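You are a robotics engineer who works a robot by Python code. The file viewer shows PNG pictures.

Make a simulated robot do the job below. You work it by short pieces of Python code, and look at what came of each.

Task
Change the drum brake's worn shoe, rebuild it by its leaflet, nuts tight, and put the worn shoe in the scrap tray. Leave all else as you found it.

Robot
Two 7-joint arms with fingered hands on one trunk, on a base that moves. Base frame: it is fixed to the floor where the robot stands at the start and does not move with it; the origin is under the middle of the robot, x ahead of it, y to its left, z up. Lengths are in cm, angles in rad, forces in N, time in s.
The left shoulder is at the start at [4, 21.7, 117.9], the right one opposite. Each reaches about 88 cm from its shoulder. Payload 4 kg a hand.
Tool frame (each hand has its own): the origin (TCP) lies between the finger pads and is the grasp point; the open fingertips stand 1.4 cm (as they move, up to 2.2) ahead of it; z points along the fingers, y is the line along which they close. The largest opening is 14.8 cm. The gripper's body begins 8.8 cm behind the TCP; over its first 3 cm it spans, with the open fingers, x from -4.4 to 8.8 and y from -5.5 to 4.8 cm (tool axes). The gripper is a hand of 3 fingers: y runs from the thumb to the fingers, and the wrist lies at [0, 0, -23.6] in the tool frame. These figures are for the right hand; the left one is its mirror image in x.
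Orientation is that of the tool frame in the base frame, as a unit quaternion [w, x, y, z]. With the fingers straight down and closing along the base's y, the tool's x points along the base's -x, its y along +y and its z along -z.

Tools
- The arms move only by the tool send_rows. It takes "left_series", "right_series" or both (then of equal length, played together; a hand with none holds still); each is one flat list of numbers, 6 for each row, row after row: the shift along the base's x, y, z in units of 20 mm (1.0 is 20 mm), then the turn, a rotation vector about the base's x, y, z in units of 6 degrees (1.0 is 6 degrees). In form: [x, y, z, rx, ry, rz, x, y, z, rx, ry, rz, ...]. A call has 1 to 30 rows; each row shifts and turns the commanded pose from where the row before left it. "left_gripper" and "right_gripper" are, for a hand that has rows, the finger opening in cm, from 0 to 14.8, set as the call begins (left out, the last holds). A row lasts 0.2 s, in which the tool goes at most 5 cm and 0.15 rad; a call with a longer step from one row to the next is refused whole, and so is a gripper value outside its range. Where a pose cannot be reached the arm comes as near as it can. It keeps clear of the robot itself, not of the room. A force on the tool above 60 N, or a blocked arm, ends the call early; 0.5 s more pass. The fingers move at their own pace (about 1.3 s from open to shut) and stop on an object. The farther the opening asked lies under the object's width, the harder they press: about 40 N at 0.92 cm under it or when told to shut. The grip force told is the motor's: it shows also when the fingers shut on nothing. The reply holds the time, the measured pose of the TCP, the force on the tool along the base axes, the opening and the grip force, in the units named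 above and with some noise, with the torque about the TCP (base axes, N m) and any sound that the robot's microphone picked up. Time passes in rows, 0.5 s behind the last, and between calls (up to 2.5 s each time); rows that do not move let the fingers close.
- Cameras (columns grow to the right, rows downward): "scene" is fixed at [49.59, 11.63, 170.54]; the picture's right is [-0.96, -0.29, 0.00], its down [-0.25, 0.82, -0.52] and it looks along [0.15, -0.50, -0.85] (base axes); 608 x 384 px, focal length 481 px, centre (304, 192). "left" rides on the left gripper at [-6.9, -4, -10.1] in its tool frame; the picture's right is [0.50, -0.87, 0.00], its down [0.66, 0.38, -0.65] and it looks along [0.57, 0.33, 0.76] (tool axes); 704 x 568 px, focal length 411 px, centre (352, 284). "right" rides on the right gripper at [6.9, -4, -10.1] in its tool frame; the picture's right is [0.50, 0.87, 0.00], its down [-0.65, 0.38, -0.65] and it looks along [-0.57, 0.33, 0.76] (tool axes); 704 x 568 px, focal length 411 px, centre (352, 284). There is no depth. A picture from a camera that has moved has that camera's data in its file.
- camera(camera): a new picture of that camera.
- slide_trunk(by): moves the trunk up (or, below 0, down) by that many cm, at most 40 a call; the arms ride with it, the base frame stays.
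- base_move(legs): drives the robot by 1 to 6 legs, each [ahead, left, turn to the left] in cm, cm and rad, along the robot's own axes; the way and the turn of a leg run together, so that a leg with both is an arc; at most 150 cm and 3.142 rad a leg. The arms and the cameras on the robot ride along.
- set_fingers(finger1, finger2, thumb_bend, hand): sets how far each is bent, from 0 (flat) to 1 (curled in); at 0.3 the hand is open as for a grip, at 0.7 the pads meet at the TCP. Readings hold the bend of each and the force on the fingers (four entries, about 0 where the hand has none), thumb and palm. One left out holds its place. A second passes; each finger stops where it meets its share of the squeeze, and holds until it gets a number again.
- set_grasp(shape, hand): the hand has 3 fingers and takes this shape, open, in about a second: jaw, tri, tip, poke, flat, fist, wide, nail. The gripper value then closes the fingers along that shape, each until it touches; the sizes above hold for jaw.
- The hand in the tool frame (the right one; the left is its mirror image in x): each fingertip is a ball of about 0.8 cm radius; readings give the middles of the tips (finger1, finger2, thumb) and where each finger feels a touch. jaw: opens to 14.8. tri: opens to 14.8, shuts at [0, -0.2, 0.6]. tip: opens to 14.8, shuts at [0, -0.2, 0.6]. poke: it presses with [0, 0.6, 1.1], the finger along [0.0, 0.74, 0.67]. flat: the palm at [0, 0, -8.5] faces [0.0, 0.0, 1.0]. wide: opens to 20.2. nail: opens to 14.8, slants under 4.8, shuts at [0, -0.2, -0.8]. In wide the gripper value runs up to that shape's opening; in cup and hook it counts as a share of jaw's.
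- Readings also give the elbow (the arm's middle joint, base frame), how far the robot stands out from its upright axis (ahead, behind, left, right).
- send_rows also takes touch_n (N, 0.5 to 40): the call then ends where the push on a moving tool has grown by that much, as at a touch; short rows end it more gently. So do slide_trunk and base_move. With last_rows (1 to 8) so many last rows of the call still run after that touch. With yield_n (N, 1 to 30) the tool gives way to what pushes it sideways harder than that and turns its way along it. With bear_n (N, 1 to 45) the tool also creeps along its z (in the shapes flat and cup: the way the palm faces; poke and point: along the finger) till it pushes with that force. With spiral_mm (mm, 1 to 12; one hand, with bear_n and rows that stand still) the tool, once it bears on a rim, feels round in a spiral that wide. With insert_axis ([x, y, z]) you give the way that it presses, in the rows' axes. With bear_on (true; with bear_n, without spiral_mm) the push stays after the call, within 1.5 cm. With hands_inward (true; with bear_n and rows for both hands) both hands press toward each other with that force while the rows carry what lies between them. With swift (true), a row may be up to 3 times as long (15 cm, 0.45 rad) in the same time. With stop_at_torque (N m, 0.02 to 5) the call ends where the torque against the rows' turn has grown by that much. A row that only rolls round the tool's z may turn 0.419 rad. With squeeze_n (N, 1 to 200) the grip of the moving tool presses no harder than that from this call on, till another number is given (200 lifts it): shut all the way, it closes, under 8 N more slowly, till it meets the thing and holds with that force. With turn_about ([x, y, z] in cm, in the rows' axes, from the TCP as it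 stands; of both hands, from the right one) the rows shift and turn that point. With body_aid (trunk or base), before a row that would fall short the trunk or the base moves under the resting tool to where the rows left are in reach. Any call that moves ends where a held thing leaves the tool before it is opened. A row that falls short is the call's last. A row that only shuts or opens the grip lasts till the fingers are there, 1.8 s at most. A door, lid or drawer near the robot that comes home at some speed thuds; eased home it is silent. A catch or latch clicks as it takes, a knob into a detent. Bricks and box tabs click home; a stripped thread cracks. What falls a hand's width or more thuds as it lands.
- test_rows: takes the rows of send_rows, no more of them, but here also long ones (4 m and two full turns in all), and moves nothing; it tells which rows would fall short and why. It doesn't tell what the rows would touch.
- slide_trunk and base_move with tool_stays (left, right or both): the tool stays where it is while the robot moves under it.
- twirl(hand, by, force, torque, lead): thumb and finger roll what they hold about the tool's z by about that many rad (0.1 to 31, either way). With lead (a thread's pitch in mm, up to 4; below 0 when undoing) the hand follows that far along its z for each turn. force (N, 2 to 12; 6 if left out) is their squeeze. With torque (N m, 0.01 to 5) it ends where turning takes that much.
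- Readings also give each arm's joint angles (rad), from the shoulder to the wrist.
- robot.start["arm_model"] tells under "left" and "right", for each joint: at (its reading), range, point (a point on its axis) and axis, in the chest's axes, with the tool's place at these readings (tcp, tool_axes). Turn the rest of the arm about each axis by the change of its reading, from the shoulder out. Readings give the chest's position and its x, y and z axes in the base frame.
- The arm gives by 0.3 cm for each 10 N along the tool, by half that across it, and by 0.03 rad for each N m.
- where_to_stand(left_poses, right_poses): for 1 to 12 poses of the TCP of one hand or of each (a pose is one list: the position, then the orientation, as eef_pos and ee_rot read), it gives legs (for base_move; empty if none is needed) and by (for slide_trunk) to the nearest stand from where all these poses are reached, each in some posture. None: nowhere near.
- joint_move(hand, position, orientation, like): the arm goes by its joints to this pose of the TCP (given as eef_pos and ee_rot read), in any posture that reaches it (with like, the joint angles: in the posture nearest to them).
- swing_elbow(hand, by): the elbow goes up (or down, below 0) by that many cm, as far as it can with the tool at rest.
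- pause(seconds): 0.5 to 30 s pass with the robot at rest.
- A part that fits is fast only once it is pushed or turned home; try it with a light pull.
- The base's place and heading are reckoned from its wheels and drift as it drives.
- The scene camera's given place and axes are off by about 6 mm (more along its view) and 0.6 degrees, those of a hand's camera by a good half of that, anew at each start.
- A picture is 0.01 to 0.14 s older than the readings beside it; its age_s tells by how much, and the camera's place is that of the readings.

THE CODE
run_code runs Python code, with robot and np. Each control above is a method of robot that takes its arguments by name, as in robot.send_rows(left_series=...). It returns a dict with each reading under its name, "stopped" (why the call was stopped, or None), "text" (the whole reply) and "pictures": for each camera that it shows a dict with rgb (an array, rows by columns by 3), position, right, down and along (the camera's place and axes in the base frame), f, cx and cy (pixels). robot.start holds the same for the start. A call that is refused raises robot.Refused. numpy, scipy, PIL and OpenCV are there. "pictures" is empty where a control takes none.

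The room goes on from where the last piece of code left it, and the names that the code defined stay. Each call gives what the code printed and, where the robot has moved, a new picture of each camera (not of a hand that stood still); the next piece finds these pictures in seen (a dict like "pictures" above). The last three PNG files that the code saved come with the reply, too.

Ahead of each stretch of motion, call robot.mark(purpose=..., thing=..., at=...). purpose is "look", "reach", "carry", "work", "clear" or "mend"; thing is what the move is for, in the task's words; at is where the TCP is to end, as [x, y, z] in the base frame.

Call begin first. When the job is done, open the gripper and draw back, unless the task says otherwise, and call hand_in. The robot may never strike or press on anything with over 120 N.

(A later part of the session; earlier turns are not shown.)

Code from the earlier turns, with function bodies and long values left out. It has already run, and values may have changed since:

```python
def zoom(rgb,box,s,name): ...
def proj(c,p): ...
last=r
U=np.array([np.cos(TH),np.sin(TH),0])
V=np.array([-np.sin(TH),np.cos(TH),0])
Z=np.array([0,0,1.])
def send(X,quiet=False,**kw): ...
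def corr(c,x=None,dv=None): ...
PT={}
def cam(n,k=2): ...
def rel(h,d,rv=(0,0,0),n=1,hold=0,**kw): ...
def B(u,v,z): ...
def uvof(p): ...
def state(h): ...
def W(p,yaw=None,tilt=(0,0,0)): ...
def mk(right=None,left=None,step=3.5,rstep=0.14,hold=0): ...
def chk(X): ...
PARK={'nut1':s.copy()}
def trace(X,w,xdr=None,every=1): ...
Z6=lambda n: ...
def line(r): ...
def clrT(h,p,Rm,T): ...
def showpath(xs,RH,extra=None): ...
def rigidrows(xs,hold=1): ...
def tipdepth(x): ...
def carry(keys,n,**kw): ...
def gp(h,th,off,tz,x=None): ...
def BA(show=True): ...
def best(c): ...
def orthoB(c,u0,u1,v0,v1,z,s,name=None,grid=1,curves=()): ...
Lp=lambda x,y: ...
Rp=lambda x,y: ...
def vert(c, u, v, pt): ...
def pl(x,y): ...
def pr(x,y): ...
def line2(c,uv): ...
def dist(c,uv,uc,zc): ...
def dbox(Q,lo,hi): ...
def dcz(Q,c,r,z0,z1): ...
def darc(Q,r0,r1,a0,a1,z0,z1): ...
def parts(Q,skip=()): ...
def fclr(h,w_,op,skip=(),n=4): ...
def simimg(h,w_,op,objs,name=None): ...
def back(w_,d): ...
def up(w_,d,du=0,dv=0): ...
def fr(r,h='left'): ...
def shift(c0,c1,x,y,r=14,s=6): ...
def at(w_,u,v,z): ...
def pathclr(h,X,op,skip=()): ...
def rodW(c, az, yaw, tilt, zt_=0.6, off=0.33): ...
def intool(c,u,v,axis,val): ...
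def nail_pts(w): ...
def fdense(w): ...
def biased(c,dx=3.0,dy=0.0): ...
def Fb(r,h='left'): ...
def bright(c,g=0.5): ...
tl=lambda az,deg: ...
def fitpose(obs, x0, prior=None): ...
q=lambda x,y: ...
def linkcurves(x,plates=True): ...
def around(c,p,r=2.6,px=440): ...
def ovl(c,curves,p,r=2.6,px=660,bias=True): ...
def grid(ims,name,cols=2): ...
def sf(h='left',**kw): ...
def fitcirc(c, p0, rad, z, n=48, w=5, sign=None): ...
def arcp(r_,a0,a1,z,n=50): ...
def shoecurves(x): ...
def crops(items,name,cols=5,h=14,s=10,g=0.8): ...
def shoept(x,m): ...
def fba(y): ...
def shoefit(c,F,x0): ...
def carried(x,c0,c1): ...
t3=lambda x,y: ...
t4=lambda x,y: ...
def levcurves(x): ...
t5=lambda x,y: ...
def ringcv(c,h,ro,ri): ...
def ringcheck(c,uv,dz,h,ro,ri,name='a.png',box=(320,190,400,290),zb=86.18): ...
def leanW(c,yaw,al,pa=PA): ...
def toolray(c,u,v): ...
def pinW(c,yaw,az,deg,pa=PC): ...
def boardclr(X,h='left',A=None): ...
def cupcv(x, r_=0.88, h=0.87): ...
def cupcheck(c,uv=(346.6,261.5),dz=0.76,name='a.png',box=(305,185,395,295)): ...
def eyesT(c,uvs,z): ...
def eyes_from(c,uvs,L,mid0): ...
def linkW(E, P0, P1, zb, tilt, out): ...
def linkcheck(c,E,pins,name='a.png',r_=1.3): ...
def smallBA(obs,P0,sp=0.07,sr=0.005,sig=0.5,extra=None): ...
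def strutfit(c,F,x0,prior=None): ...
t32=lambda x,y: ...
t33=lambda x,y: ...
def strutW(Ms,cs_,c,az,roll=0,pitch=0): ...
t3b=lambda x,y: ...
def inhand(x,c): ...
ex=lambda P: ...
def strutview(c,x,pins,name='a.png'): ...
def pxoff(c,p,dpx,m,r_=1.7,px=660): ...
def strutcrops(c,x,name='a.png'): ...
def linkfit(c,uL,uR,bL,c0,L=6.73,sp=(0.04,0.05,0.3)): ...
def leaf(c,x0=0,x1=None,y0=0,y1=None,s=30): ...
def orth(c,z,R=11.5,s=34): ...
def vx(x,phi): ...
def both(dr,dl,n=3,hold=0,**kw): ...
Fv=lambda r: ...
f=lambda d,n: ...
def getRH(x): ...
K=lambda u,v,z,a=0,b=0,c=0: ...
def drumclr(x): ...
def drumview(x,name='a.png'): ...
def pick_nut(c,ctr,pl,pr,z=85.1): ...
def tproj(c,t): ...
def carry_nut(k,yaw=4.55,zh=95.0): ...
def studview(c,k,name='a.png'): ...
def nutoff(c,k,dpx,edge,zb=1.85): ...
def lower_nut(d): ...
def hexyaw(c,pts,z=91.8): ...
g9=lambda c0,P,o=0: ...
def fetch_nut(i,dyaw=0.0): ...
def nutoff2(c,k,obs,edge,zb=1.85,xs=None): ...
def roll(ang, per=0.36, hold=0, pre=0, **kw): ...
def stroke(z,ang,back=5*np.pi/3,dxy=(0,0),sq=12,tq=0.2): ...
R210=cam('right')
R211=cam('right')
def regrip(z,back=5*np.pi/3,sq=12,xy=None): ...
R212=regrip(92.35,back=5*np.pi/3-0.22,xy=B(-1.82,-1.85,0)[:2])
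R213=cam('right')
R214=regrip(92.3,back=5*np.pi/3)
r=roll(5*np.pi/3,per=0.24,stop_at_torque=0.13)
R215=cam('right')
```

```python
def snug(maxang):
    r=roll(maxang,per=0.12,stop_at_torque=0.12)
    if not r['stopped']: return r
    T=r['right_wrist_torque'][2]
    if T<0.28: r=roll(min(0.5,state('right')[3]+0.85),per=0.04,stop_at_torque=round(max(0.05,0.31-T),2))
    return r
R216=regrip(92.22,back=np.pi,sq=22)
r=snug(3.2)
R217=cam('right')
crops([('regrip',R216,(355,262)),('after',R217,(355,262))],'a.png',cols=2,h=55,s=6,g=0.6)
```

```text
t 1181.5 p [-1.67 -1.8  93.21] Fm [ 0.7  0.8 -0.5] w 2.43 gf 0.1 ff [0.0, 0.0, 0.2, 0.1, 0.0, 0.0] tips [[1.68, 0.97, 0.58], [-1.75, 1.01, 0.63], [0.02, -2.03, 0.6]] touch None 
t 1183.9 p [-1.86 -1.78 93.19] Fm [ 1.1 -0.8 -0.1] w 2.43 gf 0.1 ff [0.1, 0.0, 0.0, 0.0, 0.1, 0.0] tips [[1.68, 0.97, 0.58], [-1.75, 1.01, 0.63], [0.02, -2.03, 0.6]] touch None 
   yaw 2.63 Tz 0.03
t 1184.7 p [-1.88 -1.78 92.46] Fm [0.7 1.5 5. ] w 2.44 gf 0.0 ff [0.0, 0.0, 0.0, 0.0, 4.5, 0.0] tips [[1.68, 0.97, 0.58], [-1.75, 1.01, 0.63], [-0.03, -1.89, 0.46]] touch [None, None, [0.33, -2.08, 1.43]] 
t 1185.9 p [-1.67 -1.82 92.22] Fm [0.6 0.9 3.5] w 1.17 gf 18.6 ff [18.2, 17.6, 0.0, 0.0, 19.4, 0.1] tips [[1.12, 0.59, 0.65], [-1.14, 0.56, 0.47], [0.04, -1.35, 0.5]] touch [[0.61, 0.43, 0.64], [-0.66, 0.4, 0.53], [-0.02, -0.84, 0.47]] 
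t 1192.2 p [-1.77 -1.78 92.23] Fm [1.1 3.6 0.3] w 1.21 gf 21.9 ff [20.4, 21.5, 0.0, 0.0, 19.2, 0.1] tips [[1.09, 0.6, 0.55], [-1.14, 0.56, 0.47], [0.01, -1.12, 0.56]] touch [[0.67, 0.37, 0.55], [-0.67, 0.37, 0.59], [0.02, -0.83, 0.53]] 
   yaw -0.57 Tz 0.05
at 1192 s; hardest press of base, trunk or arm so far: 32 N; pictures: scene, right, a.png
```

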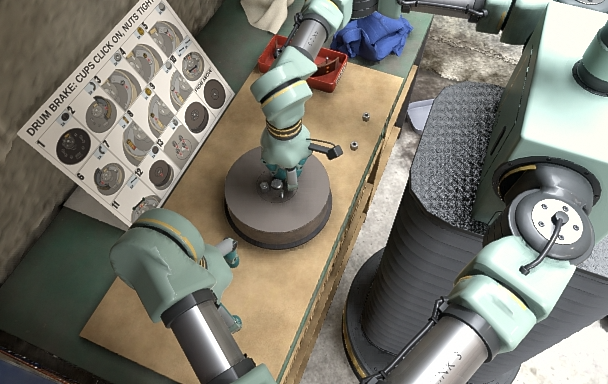

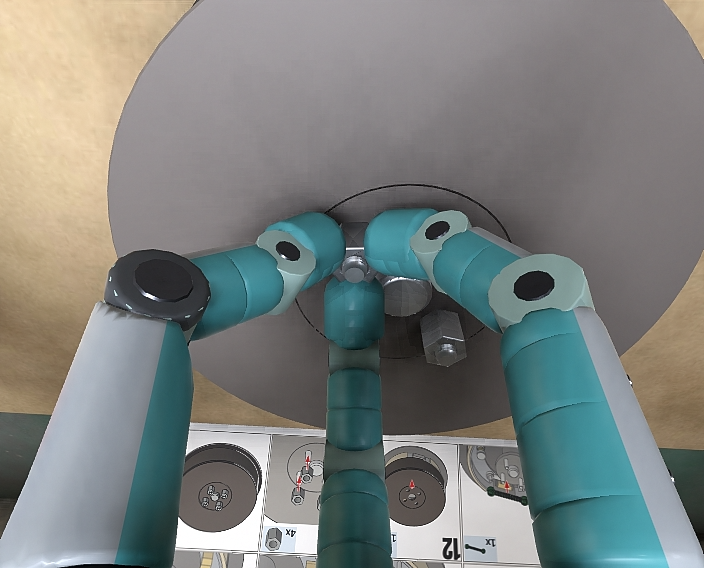

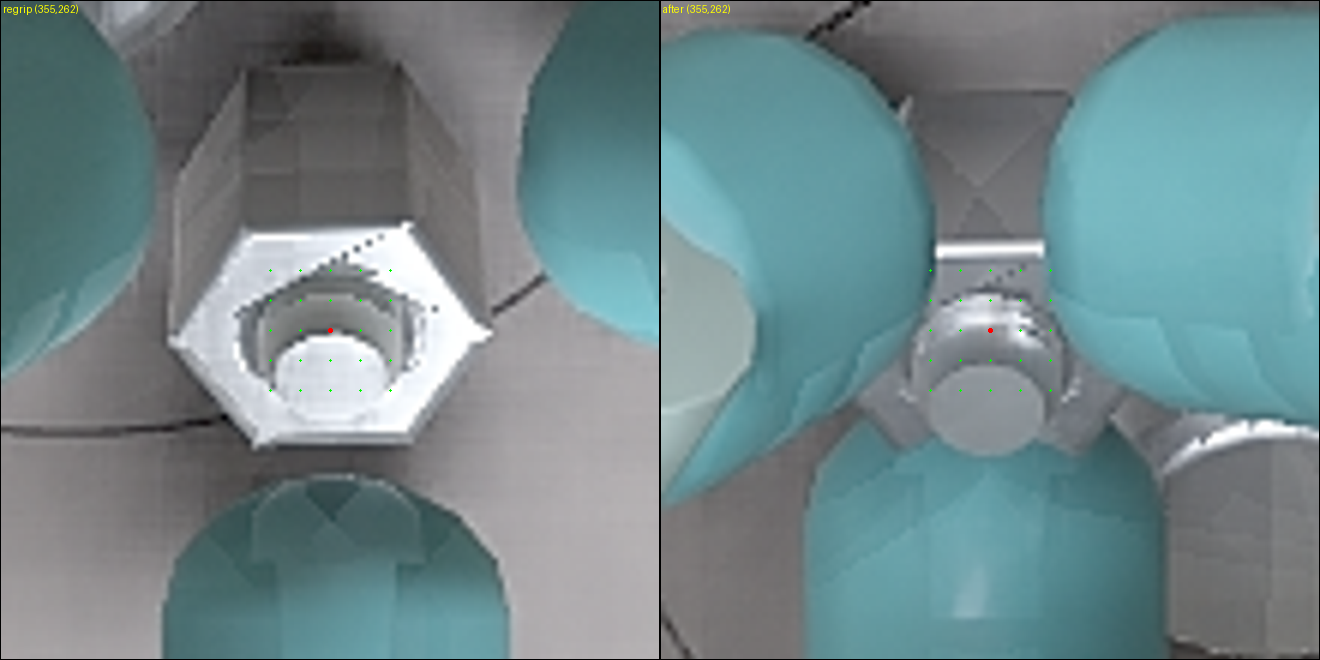

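```python
R218=regrip(92.27,back=2*np.pi/3,sq=22)
r=snug(2.3)
R219=cam('right')
crops([('regrip',R218,(355,262)),('after',R219,(355,262))],'a.png',cols=2,h=55,s=6,g=0.6)
```

```text
t 1194.2 p [-1.8  -1.9  93.06] Fm [-0.2  0.2  0.1] w 2.41 gf 0.1 ff [0.1, 0.1, 0.0, 0.0, 0.1, 0.0] tips [[1.67, 1.03, 0.47], [-1.7, 0.97, 0.59], [0.05, -1.9, 0.62]] touch None 
t 1196.2 p [-1.76 -1.89 93.09] Fm [ 0.9 -0.3  0.7] w 2.27 gf 0.1 ff [0.0, 0.0, 0.0, 0.1, 0.0, 0.0] tips [[1.73, 1.03, 0.59], [-1.7, 0.97, 0.59], [0.05, -1.9, 0.62]] touch None 
   yaw 1.53 Tz -0.02
t 1197.1 p [-1.87 -1.73 92.33] Fm [-0.4 -1.  -0.4] w 2.27 gf 0.1 ff [0.0, 0.0, 0.0, 0.0, 0.0, 0.1] tips [[1.73, 1.03, 0.59], [-1.7, 0.97, 0.59], [0.05, -1.9, 0.62]] touch None 
t 1198.8 p [-1.57 -1.75 92.25] Fm [ 0.6 -0.1  0. ] w 1.01 gf 15.8 ff [14.6, 13.9, 0.0, 0.0, 15.6, 0.1] tips [[1.14, 0.64, 0.6], [-1.12, 0.56, 0.49], [-0.02, -1.31, 0.56]] touch [[0.65, 0.41, 0.63], [-0.58, 0.42, 0.46], [0.02, -0.85, 0.65]] 
t 1201.4 p [-1.52 -1.71 92.23] Fm [1.9 1.5 0.5] w 1.0 gf 21.9 ff [21.8, 19.3, 0.0, 0.0, 22.6, 0.0] tips [[1.22, 0.49, 0.6], [-0.87, 0.73, 0.53], [-0.02, -1.31, 0.56]] touch [[0.62, 0.36, 0.55], [-0.65, 0.42, 0.5], [0.16, -0.77, 0.54]] stopped in row 9 (right hand): the torque grew by the amount asked; the commanded pose is now the measured one
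   yaw 0.64 Tz 0.13
t 1205.0 p [-1.52 -1.72 92.2 ] Fm [0.4 2.8 0.4] w 1.0 gf 22.2 ff [23.2, 23.4, 0.0, 0.0, 24.4, 0.0] tips [[1.11, 0.48, 0.55], [-1.0, 0.62, 0.43], [-0.02, -1.31, 0.56]] touch [[0.67, 0.45, 0.56], [-0.66, 0.26, 0.49], [0.11, -0.83, 0.53]] stopped in row 10 (right hand): the torque grew by the amount asked; the commanded pose is now the measured one
   yaw 0.35 Tz 0.27
at 1205 s; hardest press of base, trunk or arm so far: 32 N; pictures: scene, right, a.png
```

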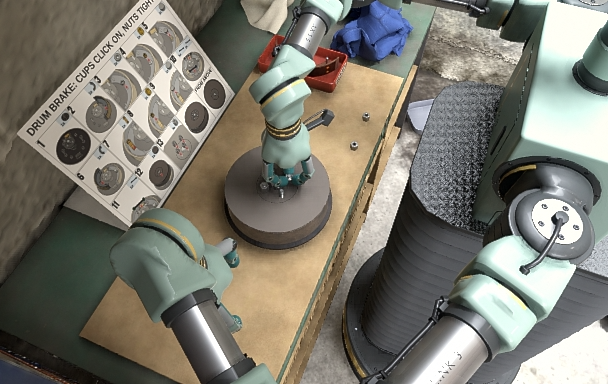

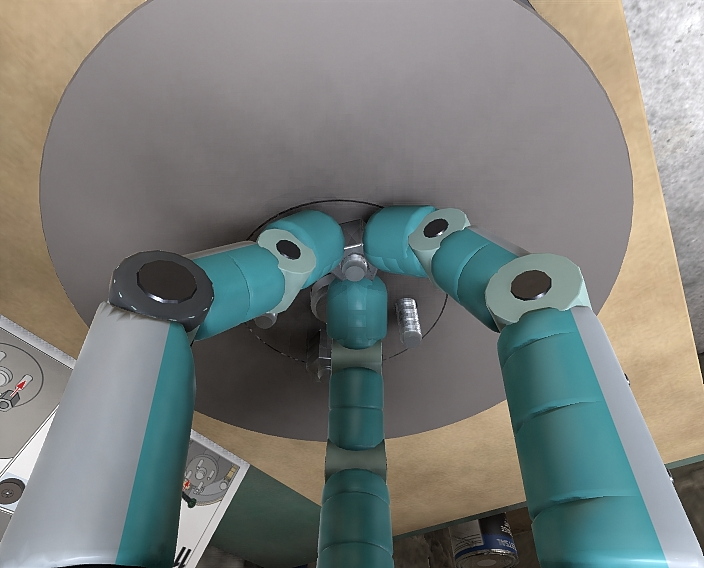

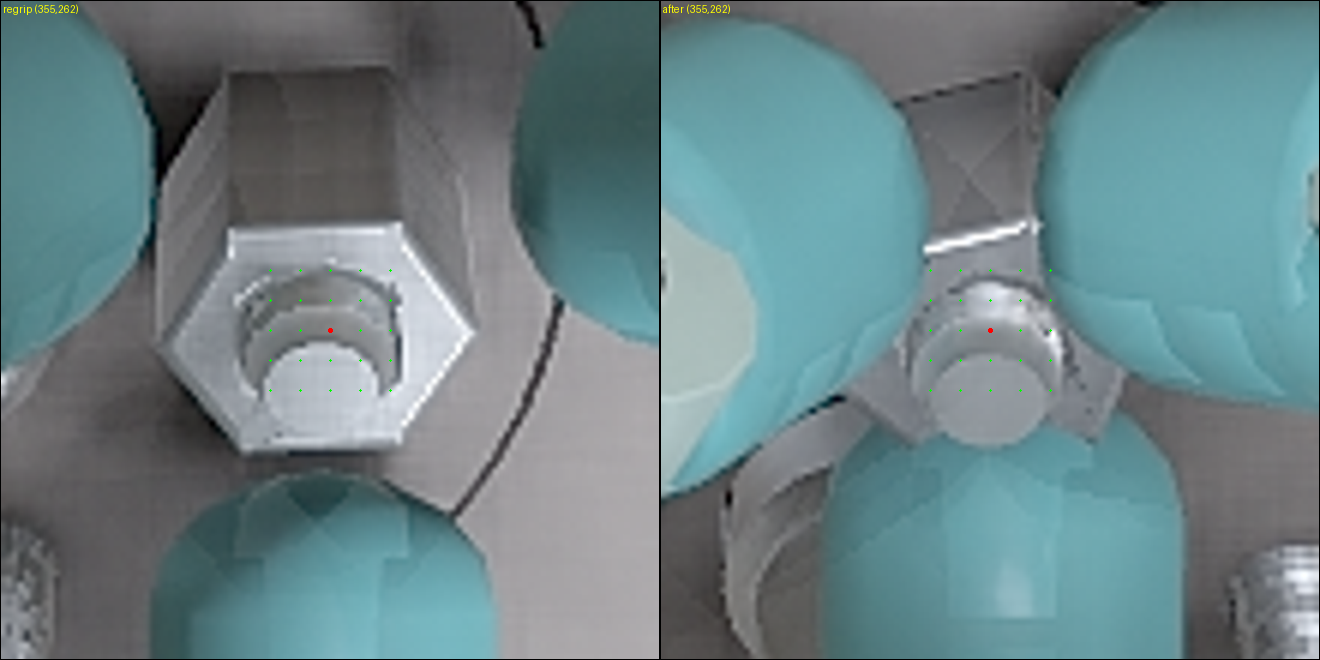

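```python
r=roll(0.12,per=0.06,stop_at_torque=0.1)
def fetch_nut(i,dyaw=0.0):
    s=state('right');n=PARK['nut%d'%i];hv=W([n[0],n[1],87.3],n[3]+dyaw);q=uvof(hv[:3]);t=uvof(s[:3])
    robot.mark(purpose='clear',thing='drum nut',at=[float(s[0]),float(s[1]),94.5])
    w=s.copy();w[2]=94.2;w[4:]=0
    X=mk(right=[w],step=0.8);X['right']=np.r_[Z6(1),X['right']]
    r=send(X,quiet=True,right_gripper=2.4,squeeze_n=200);fr(r,'right')
    robot.mark(purpose='reach',thing='drum nut',at=[float(n[0]),float(n[1]),85.1])
    s=state('right');dy=hv[3]-s[3];m=q[:2]/np.linalg.norm(q[:2])*13.0
    wp=[W(B(*(t[:2]*0.7+m*0.3),95.2),s[3]+dy*.15),W(B(m[0],m[1],94.8),s[3]+dy*.5),W(B(*(q[:2]*0.93+m*0.07),90.5),s[3]+dy*.88),hv]
    X=mk(right=wp,step=3,rstep=0.14,hold=1);trace(X,{'right':2.4},K(0,0,90.3));t_=chk(X);assert t_.startswith('every'),t_
    r=send(X,quiet=True);fr(r,'right')
    c=cam('right');zoom(bright(c,0.7)['rgb'],(300,175,410,285),8,'a.png');return c
R220=fetch_nut(3)
```

```text
t 1206.0 p [-1.52 -1.72 92.2 ] Fm [1.4 1.3 1.1] w 1.0 gf 22.0 ff [24.1, 24.2, 0.0, 0.1, 26.1, 0.0] tips [[1.11, 0.48, 0.55], [-1.0, 0.62, 0.43], [-0.02, -1.31, 0.56]] touch [[0.75, 0.43, 0.58], [-0.65, 0.28, 0.5], [0.13, -0.8, 0.61]] 
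   yaw 0.23 Tz 0.36
t 1208.1 p [-1.62 -1.9  94.37] Fm [-0.2  0.4  0.4] w 2.53 gf 0.0 ff [0.1, 0.1, 0.0, 0.1, 0.1, 0.1] tips [[1.79, 1.04, 0.56], [-1.82, 1.01, 0.61], [0.02, -1.99, 0.62]] touch None 
right 25 rows; min clearance shelf,brake,tray,mat,drum [12.2  1.1 13.1  2.6  2.5] at [12  1 23 23  0]
t 1214.0 p [ -9.94 -19.32  87.34] Fm [-0.9  0.5  0.1] w 2.53 gf 0.0 ff [0.1, 0.0, 0.0, 0.1, 0.0, 0.1] tips [[1.79, 1.04, 0.56], [-1.82, 1.01, 0.61], [0.02, -1.99, 0.62]] touch None
at 1214 s; hardest press of base, trunk or arm so far: 32 N; pictures: scene, right, a.png
```

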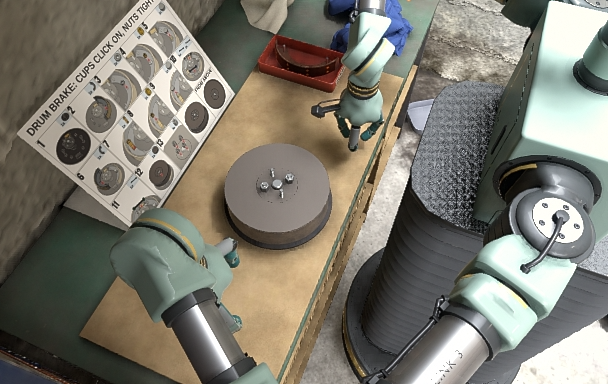

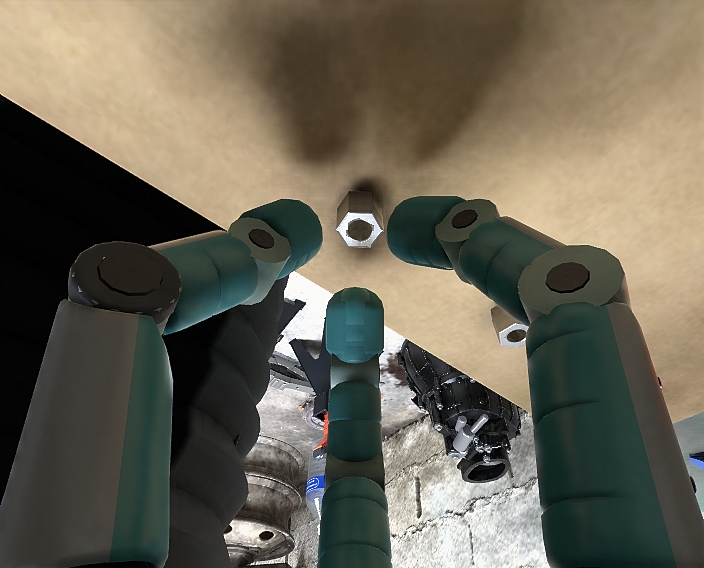

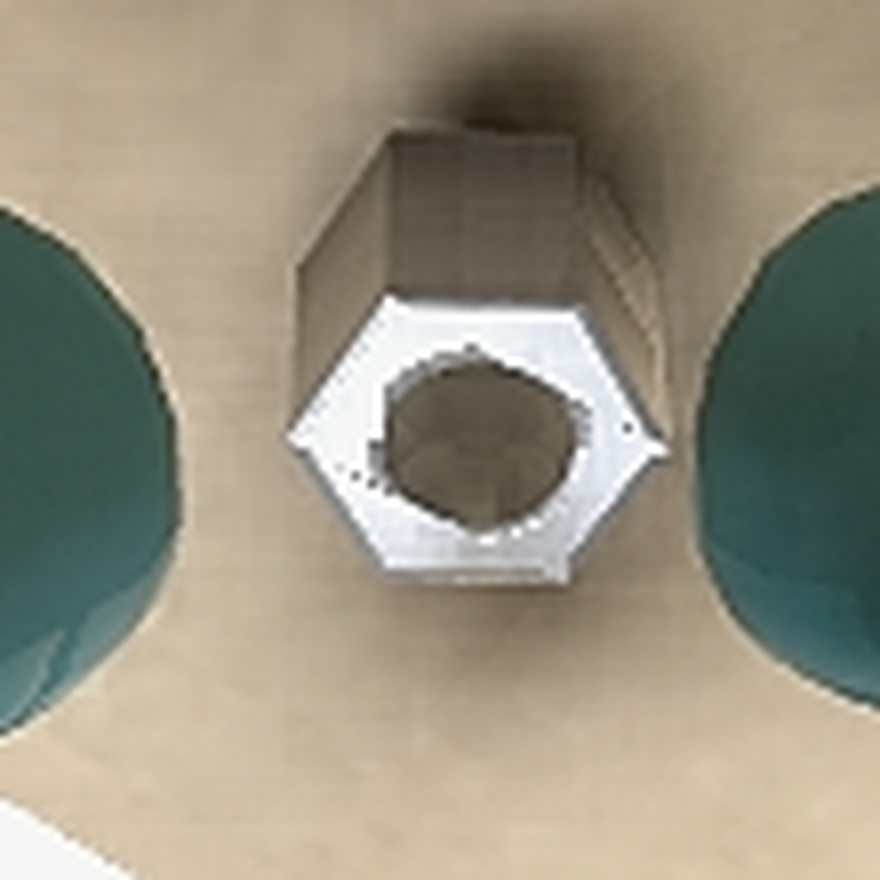

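```python
r=pick_nut(R220,(359.75,230.6),(335.6,229.75),(383.9,231.4),z=85.13)
assert r['right_gripper_force']>5 and r['right_grip_width']>0.9
r=carry_nut('FR',yaw=4.45)
R221=cam('right');studview(R221,'FR')
crops([(j,R221,proj(corr(R221),PT['s'+j])) for j in ('FL','NL','NR')]+[('edge',R221,(355,218))],'b.png',cols=4,h=20,s=9,g=0.6)
```

```text
off [-0.03 -0.26 -2.71] turn -2.2 cmd-cam [ 0.01 -0.1  -0.13]
t 1216.7 p [ -9.75 -19.66  85.02] Fm [0.2 0.  0.3] w 1.06 gf 12.1 ff [10.8, 10.8, 0.1, 0.0, 10.6, 0.0] tips [[0.98, 0.69, 0.63], [-1.08, 0.58, 0.59], [-0.06, -1.38, 0.66]] touch [[0.55, 0.29, 0.62], [-0.69, 0.26, 0.64], [0.0, -0.82, 0.62]] 
right 18 rows; min clearance shelf,brake,tray,mat,drum [13.5  1.5 12.4  0.6  2.7] at [ 7 15  0  0  8]
t 1220.5 p [ 1.81 -2.06 95.15] Fm [-0.2  0.   0.1] w 1.08 gf 12.1 ff [11.6, 10.7, 0.1, 0.0, 11.2, 0.0] tips [[1.01, 0.51, 0.59], [-1.08, 0.58, 0.59], [-0.06, -1.38, 0.66]] touch [[0.61, 0.3, 0.68], [-0.57, 0.39, 0.57], [-0.06, -0.84, 0.6]] 
tcp [ 1.75 -1.88 95.03] cmd [ 1.8  -1.97 95.01] {'FL': [399.0, 133.1], 'FR': [355.7, 227.0], 'NL': [283.2, 86.2], 'NR': [255.5, 193.9]}
at 1221 s; hardest press of base, trunk or arm so far: 32 N; pictures: scene, right, a.png, b.png
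```

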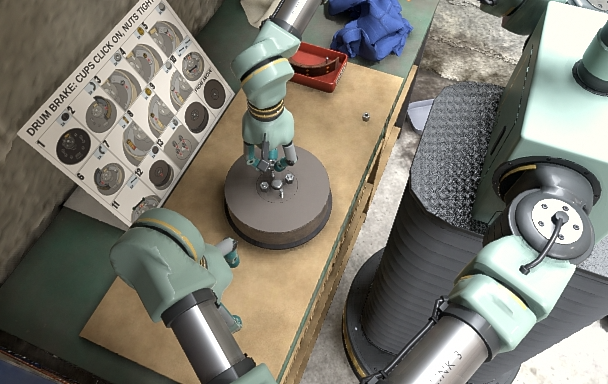

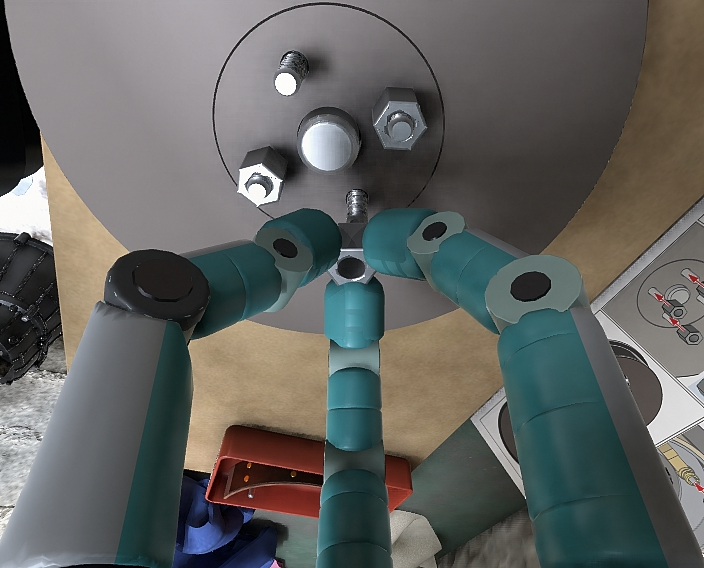

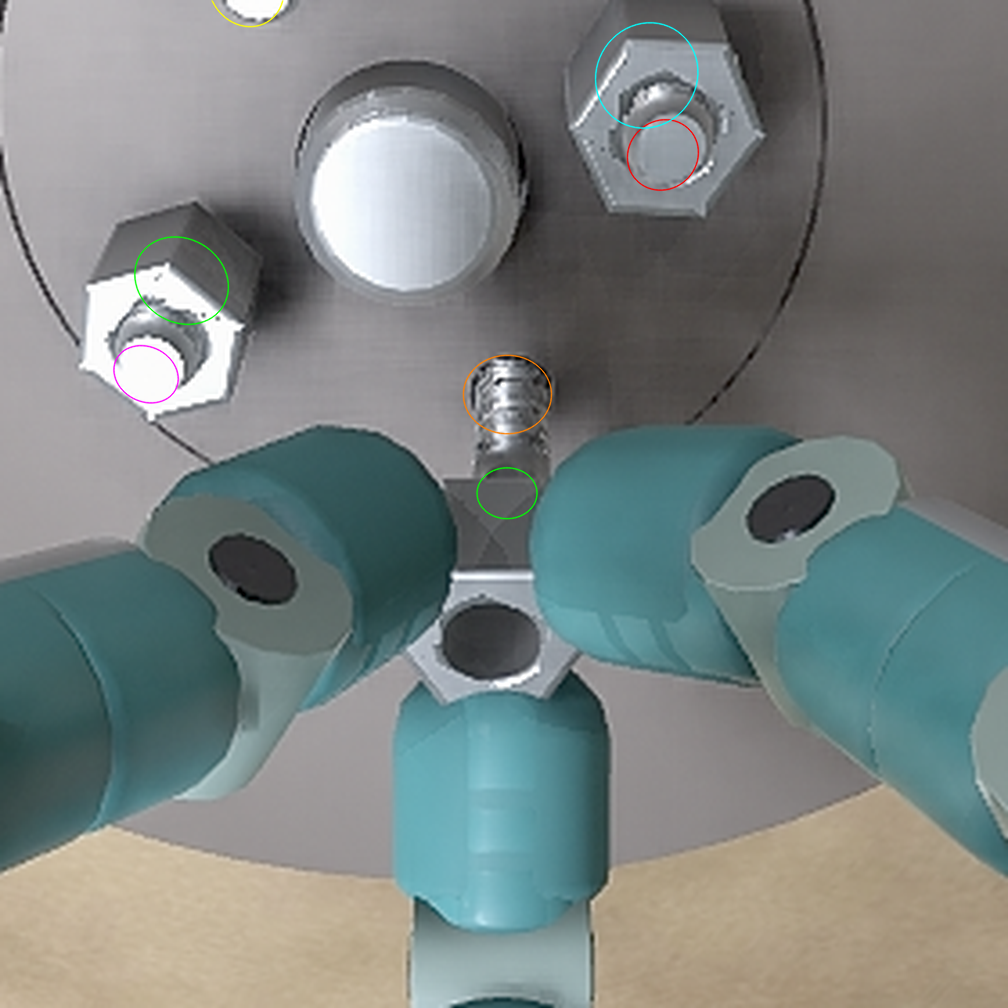

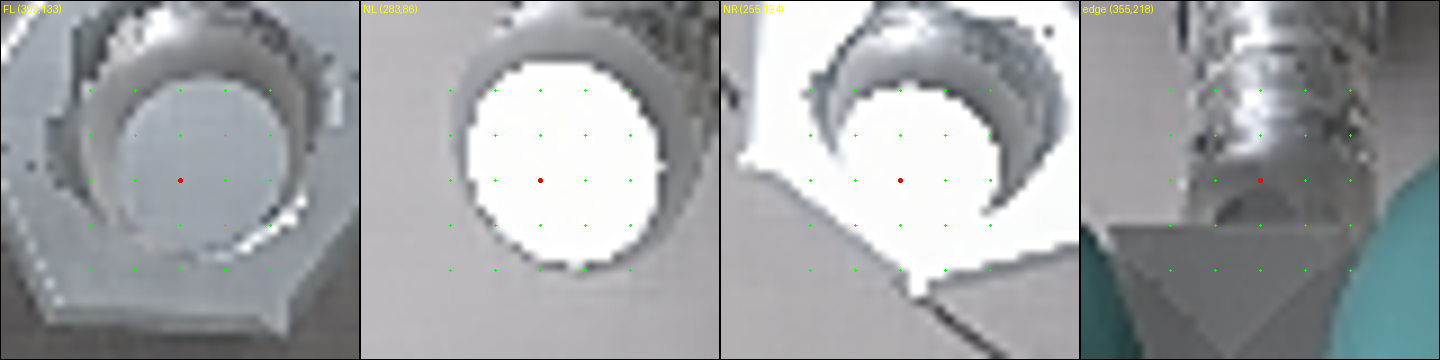

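```python
d=nutoff2(R221,'FR',{'FL':(401.6,131.1),'NL':(285.6,84.2),'NR':(256.9,192.1)},(351.1,223.1),xs=357.3)
assert np.linalg.norm(d)<0.35
def lower_nut(d,tn=4):
    s=state('right');w1=s.copy();w1[:3]+=d;w1[2]=94.35
    X1=mk(right=[w1],step=0.4);n=9
    X={'right':np.r_[X1['right'],np.tile([0,0,-1.95/2/n,0,0,0],(n,1))]}
    r=send(X,quiet=True,touch_n=tn);fr(r,'right');return r
r=lower_nut(d)
R222=cam('right');zoom(bright(R222,0.6)['rgb'],(280,200,430,320),6,'a.png');print(uvof(state('right')[:3]))
```

```text
cam shift [-0.04 -0.07  0.02] [-0.6  0.1 -0.4 -0.2  0.3  0.3  0.3 -0.5 -0.7  0.2] nut bottom [ 1.62 -2.03 93.2 ] offset uv [ 0.19  0.1  -0.97]
t 1223.0 p [ 1.94 -1.77 92.56] Fm [-1.5 -2.6  1.2] w 1.14 gf 11.8 ff [10.4, 11.5, 0.1, 0.0, 11.5, 0.0] tips [[1.01, 0.63, 0.57], [-1.08, 0.58, 0.59], [0.0, -1.35, 0.5]] touch [[0.61, 0.27, 0.61], [-0.72, 0.37, 0.64], [-0.03, -0.77, 0.52]] 
[ 2.   -1.89 92.39]
at 1223 s; hardest press of base, trunk or arm so far: 32 N; pictures: scene, right, a.png
```

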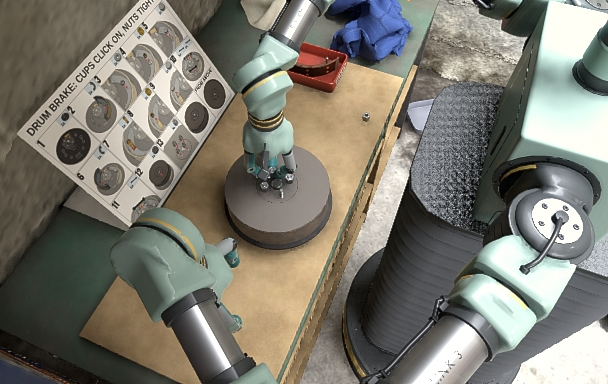

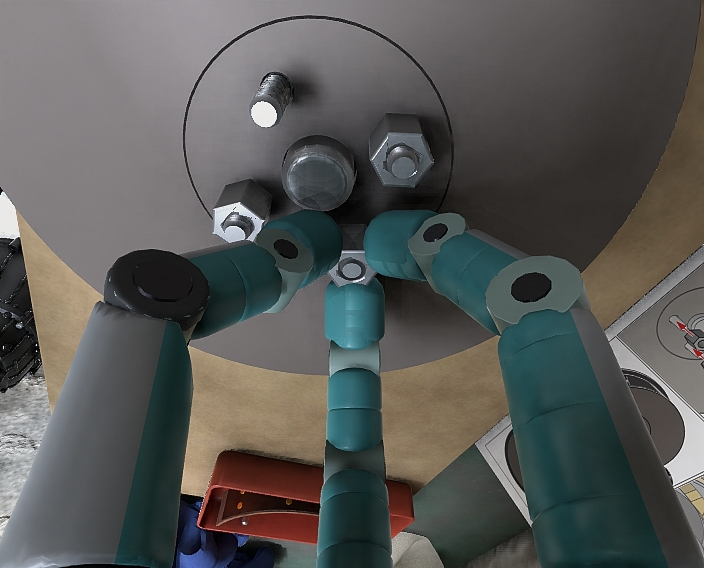

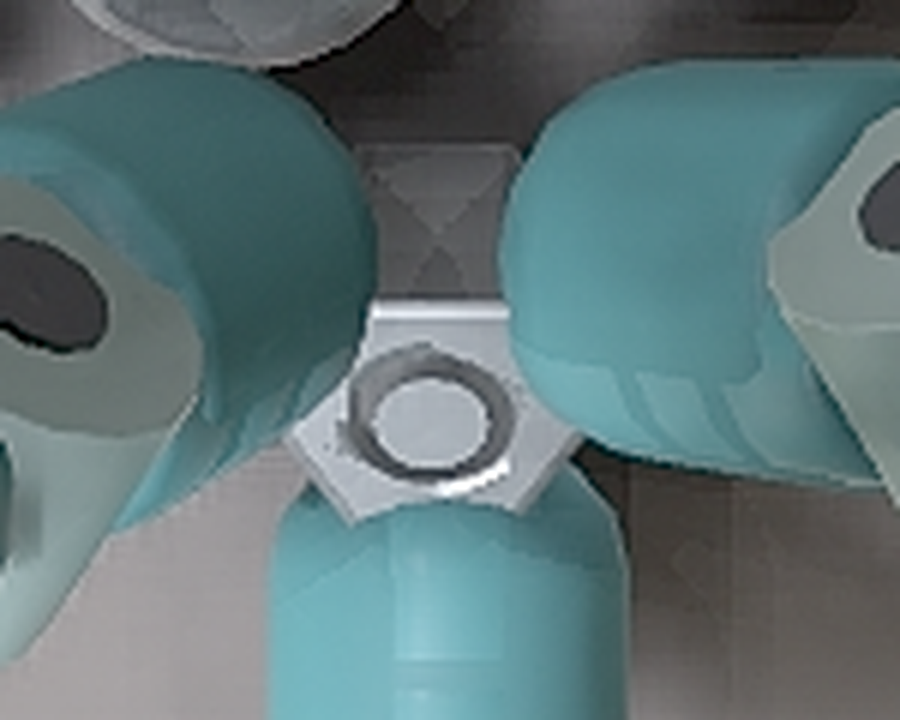

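```python
def regrip(z,back=5*np.pi/3,sq=12,xy=None):
    s=state('right');op=max(2.4,last['right_grip_width']+0.8)
    d=Z*(93.15-s[2])
    if xy is not None: d[:2]=xy-s[:2]
    r=send({'right':np.r_[Z6(1),np.tile(np.r_[d/4,0,0,0],(2,1))]},quiet=True,right_gripper=float(op),squeeze_n=200)
    assert max(r['right_finger forces'])<1.0,r['text']
    r=roll(-back,per=0.4)
    s=state('right')
    r=send({'right':np.tile(np.r_[0,0,(z-s[2])/4,0,0,0],(2,1))},quiet=True,right_gripper=2.0);fr(r,'right')
    c=cam('right')
    r=rel('right',[0,0,0],n=1,right_gripper=0,squeeze_n=sq,quiet=True)
    if r['right_gripper_force']<5: r=rel('right',[0,0,0],n=2,quiet=True)
    fr(r,'right');return c
s=state('right');Y0=s[3]
robot.mark(purpose='work',thing='drum nut',at=[float(PT['sFR'][0]),float(PT['sFR'][1]),92.25])
r=rel('right',U*-0.1+V*-0.04,n=1,quiet=True)
r=roll(5*np.pi/3,stop_at_torque=0.2)
R223=cam('right')
assert not r['stopped']
R224=regrip(92.45,xy=B(1.85,-1.9,0)[:2])
r=roll(5*np.pi/3,stop_at_torque=0.2)
R225=cam('right')
crops([('1',R223,(355,262)),('regrip',R224,(355,262)),('2',R225,(355,262))],'a.png',cols=3,h=45,s=6,g=0.6)
```

```text
t 1228.0 p [ 1.84 -1.76 92.36] Fm [-0.8  0.8  0.4] w 1.16 gf 11.8 ff [11.6, 10.2, 0.1, 0.0, 11.7, 0.1] tips [[1.01, 0.63, 0.57], [-1.08, 0.58, 0.59], [0.0, -1.35, 0.5]] touch [[0.55, 0.41, 0.56], [-0.7, 0.38, 0.61], [-0.03, -0.77, 0.47]] 
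   yaw -0.79 Tz 0.02
t 1233.3 p [ 1.86 -1.78 93.19] Fm [1.  0.4 0. ] w 2.44 gf 0.0 ff [0.0, 0.0, 0.1, 0.1, 0.1, 0.0] tips [[1.66, 0.98, 0.61], [-1.68, 0.95, 0.62], [0.06, -1.81, 0.66]] touch None 
   yaw 4.45 Tz 0.0
t 1234.4 p [ 1.79 -1.92 92.32] Fm [ 0.3 -0.6  0.8] w 2.06 gf 0.1 ff [0.1, 0.0, 0.1, 0.0, 0.0, 0.1] tips [[1.78, 1.05, 0.64], [-1.74, 0.97, 0.72], [0.02, -1.81, 0.6]] touch None 
t 1236.0 p [ 1.76 -1.9  92.27] Fm [ 0.2 -0.6  0.3] w 1.11 gf 8.5 ff [7.8, 8.8, 0.0, 0.1, 7.5, 0.0] tips [[1.23, 0.6, 0.6], [-1.15, 0.68, 0.6], [0.04, -1.22, 0.5]] touch [[0.7, 0.42, 0.6], [-0.7, 0.36, 0.67], [0.03, -0.64, 0.56]] 
t 1239.8 p [ 1.92 -1.94 92.33] Fm [ 2.7 -0.  -0.1] w 1.1 gf 8.9 ff [6.9, 8.7, 0.0, 0.0, 7.7, 0.1] tips [[1.23, 0.6, 0.6], [-1.15, 0.68, 0.6], [0.04, -1.22, 0.5]] touch [[0.72, 0.44, 0.64], [-0.64, 0.31, 0.52], [0.04, -0.65, 0.55]] 
   yaw -0.79 Tz 0.06
at 1240 s; hardest press of base, trunk or arm so far: 32 N; pictures: scene, right, a.png
```

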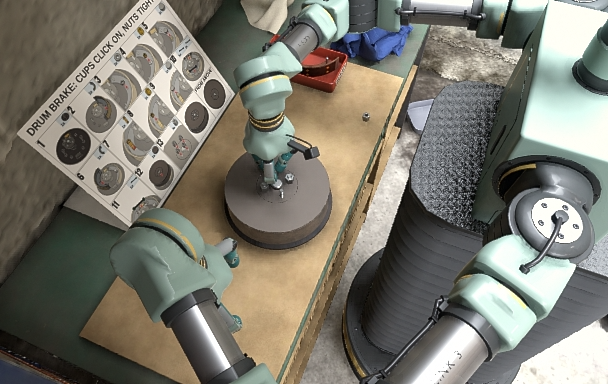

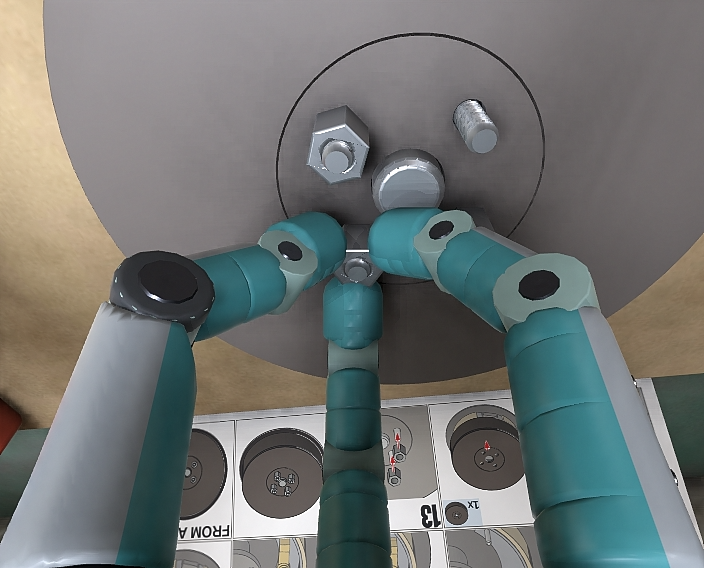

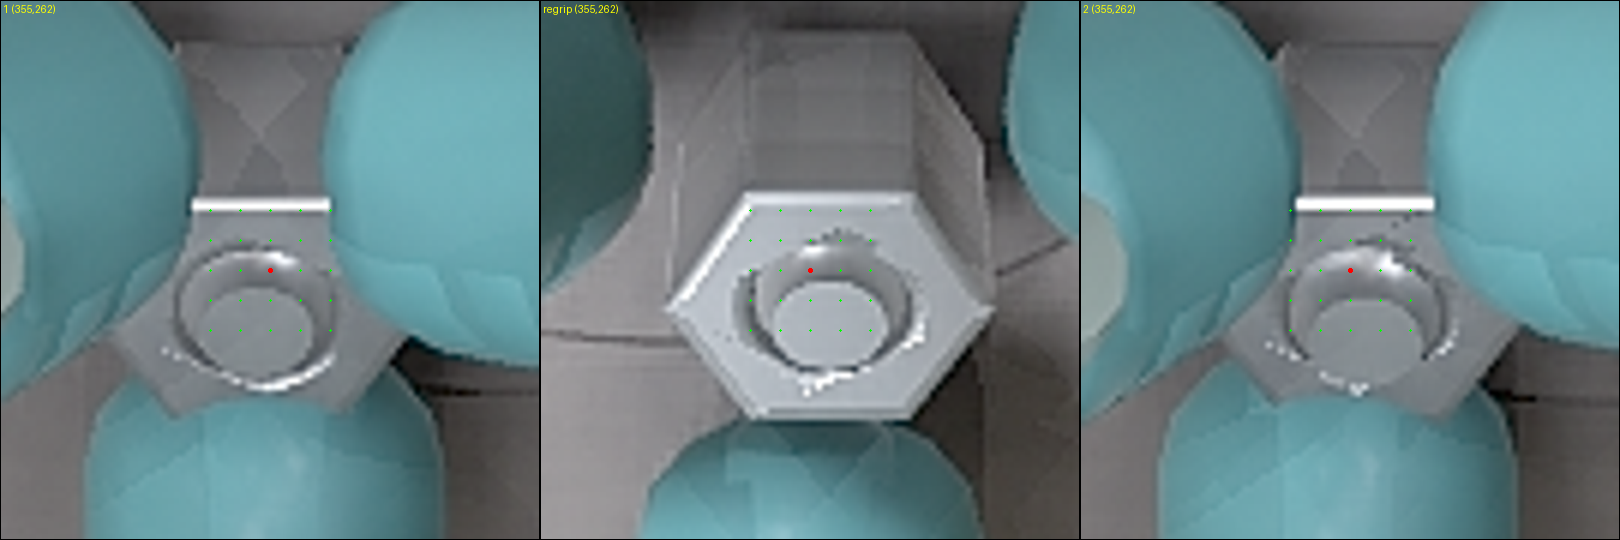

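```python
R226=regrip(92.36)
r=roll(5*np.pi/3,stop_at_torque=0.2)
assert not r['stopped']
R227=regrip(92.27,back=4*np.pi/3,sq=22)
r=roll(2.75,stop_at_torque=0.15)
def snug2(maxang):
    r=roll(maxang,per=0.06,stop_at_torque=0.29);return r
r=snug2(1.25)
R228=cam('right')
crops([('regrip',R226,(355,262)),('regrip',R227,(355,262)),('end',R228,(355,262))],'a.png',cols=3,h=45,s=6,g=0.6)
```

```text
t 1245.2 p [ 1.78 -1.9  93.22] Fm [-0.5 -0.   0.1] w 2.49 gf 0.0 ff [0.0, 0.1, 0.1, 0.1, 0.1, 0.1] tips [[1.8, 0.98, 0.58], [-1.82, 1.03, 0.65], [0.0, -2.02, 0.61]] touch None 
   yaw 4.45 Tz -0.01
t 1246.4 p [ 1.58 -1.8  92.44] Fm [ 0.4 -0.1 -1.3] w 1.9 gf 0.0 ff [0.0, 0.0, 0.0, 0.1, 0.0, 0.0] tips [[1.87, 1.1, 0.72], [-1.79, 0.93, 0.82], [0.06, -1.84, 0.66]] touch None 
t 1247.5 p [ 1.57 -1.81 92.43] Fm [-0.4 -0.1  0.2] w 1.06 gf 11.9 ff [10.2, 10.4, 0.0, 0.1, 10.0, 0.1] tips [[1.28, 0.74, 0.6], [-1.02, 0.64, 0.49], [-0.07, -1.05, 0.47]] touch [[0.75, 0.41, 0.6], [-0.74, 0.44, 0.56], [0.02, -0.56, 0.49]] 
t 1251.3 p [ 1.86 -1.93 92.28] Fm [-0.  -1.8 -0.4] w 1.07 gf 12.3 ff [10.0, 10.9, 0.0, 0.1, 10.5, 0.0] tips [[1.24, 0.52, 0.58], [-1.19, 0.64, 0.49], [-0.11, -1.21, 0.52]] touch [[0.66, 0.37, 0.57], [-0.7, 0.34, 0.61], [0.05, -0.74, 0.54]] 
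   yaw -0.79 Tz 0.02
t 1256.2 p [ 1.7  -1.89 93.12] Fm [ 0.3 -0.3  0. ] w 2.37 gf 0.1 ff [0.0, 0.0, 0.0, 0.0, 0.1, 0.1] tips [[1.74, 1.0, 0.59], [-1.76, 0.96, 0.49], [0.05, -2.0, 0.55]] touch None 
   yaw 3.40 Tz 0.02
t 1257.2 p [ 1.83 -1.99 92.48] Fm [ 0.9 -0.1  3.1] w 1.96 gf 0.1 ff [0.1, 0.1, 0.1, 0.0, 3.3, 0.1] tips [[1.56, 0.91, 0.6], [-1.6, 0.9, 0.51], [0.07, -1.55, 0.56]] touch [None, None, [-0.33, -1.72, 1.42]] 
t 1258.3 p [ 1.77 -1.93 92.36] Fm [-0.2  0.9  4. ] w 1.06 gf 22.6 ff [18.3, 16.6, 0.0, 0.1, 19.1, 0.1] tips [[1.26, 0.64, 0.56], [-1.06, 0.62, 0.43], [-0.02, -1.19, 0.58]] touch [[0.78, 0.32, 0.6], [-0.68, 0.34, 0.56], [0.04, -0.69, 0.48]] 
t 1260.7 p [ 2.04 -1.87 92.16] Fm [3.6 1.9 0.1] w 1.07 gf 22.1 ff [19.8, 21.9, 0.0, 0.0, 20.9, 0.0] tips [[1.11, 0.73, 0.61], [-1.06, 0.62, 0.43], [-0.02, -1.19, 0.58]] touch [[0.72, 0.49, 0.55], [-0.58, 0.31, 0.53], [-0.04, -0.75, 0.47]] 
   yaw 0.65 Tz -0.02
t 1265.6 p [ 1.9  -1.95 92.29] Fm [ 2.  -3.7  0.3] w 1.07 gf 22.4 ff [19.2, 19.7, 0.1, 0.1, 22.4, 0.0] tips [[1.14, 0.58, 0.57], [-1.06, 0.62, 0.43], [-0.02, -1.19, 0.58]] touch [[0.75, 0.38, 0.58], [-0.6, 0.31, 0.5], [0.05, -0.68, 0.46]] 
   yaw -0.60 Tz 0.04
at 1266 s; hardest press of base, trunk or arm so far: 32 N; pictures: scene, right, a.png
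```

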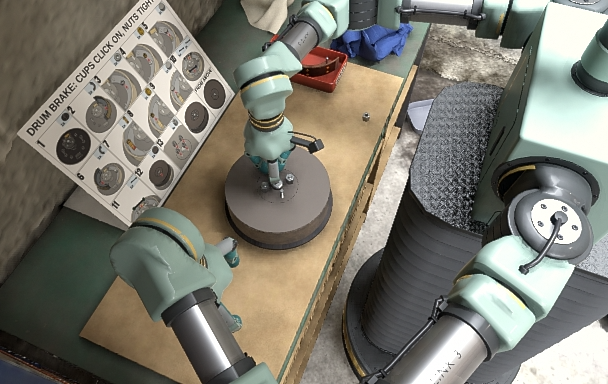

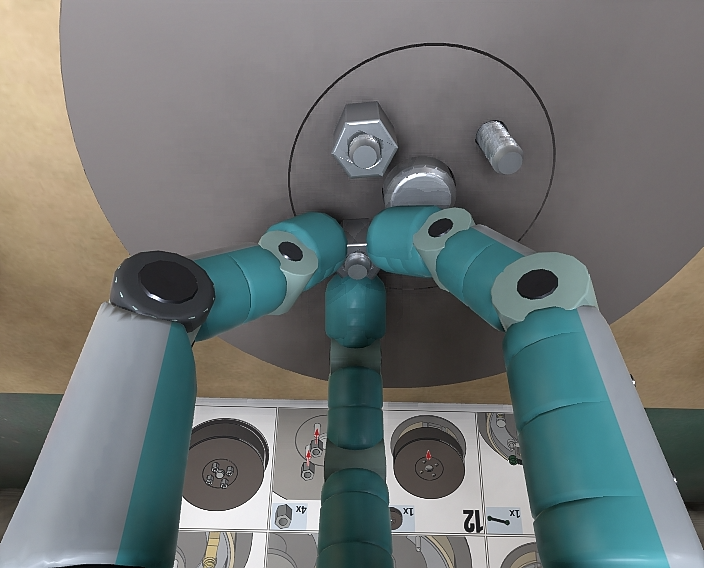

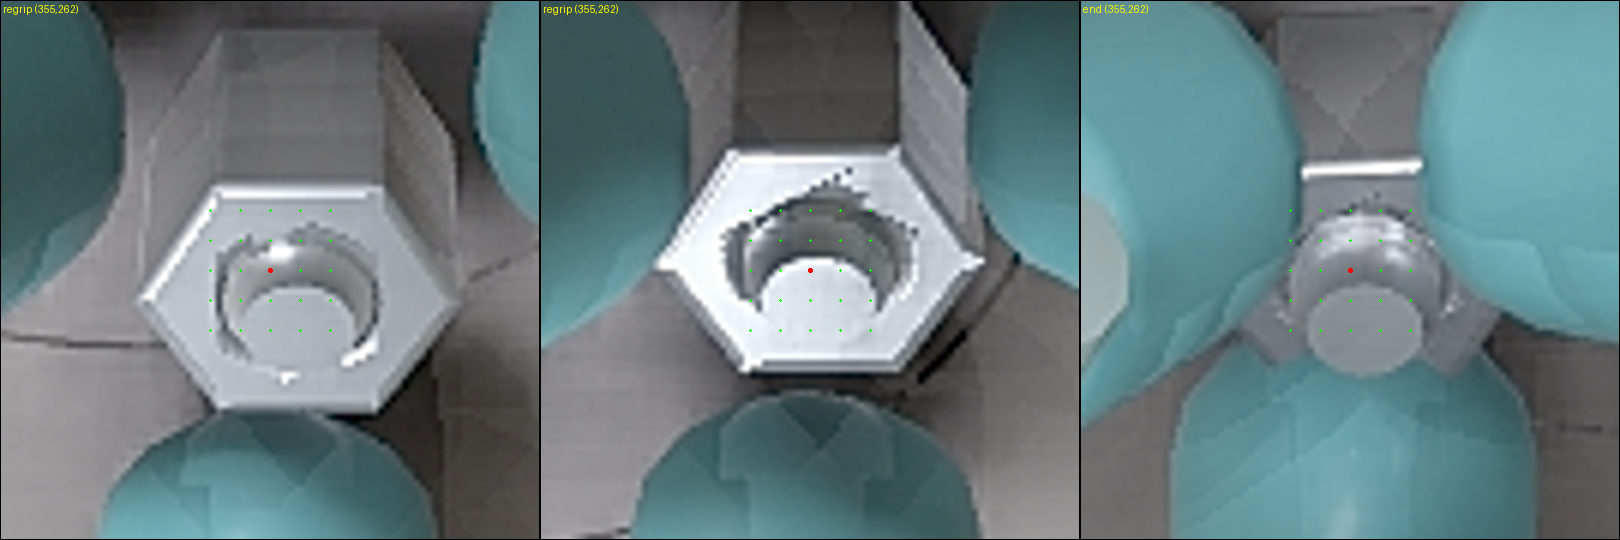

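```python
R229=regrip(92.25,back=2*np.pi/3-0.05,sq=22)
r=roll(2.2,per=0.08,stop_at_torque=0.28)
R230=cam('right')
crops([('regrip',R229,(355,262)),('end',R230,(355,262))],'a.png',cols=2,h=45,s=6,g=0.6)
```

```text
t 1270.0 p [ 1.91 -1.94 93.2 ] Fm [-0.3 -0.   0. ] w 2.45 gf 0.1 ff [0.0, 0.1, 0.0, 0.0, 0.0, 0.0] tips [[1.73, 0.98, 0.6], [-1.7, 1.05, 0.63], [-0.03, -2.04, 0.63]] touch None 
   yaw 1.45 Tz -0.01
t 1271.5 p [ 1.63 -1.79 92.35] Fm [0.1 0.1 3.3] w 2.05 gf 0.1 ff [0.1, 3.2, 0.0, 0.0, 0.0, 0.1] tips [[1.52, 0.97, 0.59], [-1.37, 0.76, 0.54], [-0.02, -1.84, 0.62]] touch [None, [-1.12, 1.24, 1.47], None] 
t 1272.5 p [ 1.77 -1.84 92.24] Fm [0.3 0.  1.8] w 1.22 gf 15.3 ff [14.8, 14.9, 0.0, 0.1, 15.5, 0.0] tips [[1.09, 0.61, 0.57], [-0.98, 0.57, 0.5], [-0.05, -1.35, 0.48]] touch [[0.57, 0.43, 0.41], [-0.63, 0.28, 0.52], [0.1, -0.75, 0.47]] 
t 1276.3 p [ 1.96 -1.87 92.12] Fm [1.8 1.4 0.5] w 1.25 gf 22.1 ff [24.4, 23.5, 0.0, 0.0, 24.8, 0.0] tips [[1.17, 0.53, 0.64], [-0.9, 0.85, 0.5], [-0.05, -1.35, 0.48]] touch [[0.8, 0.41, 0.53], [-0.61, 0.41, 0.44], [0.23, -0.91, 0.47]] stopped in row 12 (right hand): the torque grew by the amount asked; the commanded pose is now the measured one
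   yaw 0.64 Tz 0.27
at 1276 s; hardest press of base, trunk or arm so far: 32 N; pictures: scene, right, a.png
```

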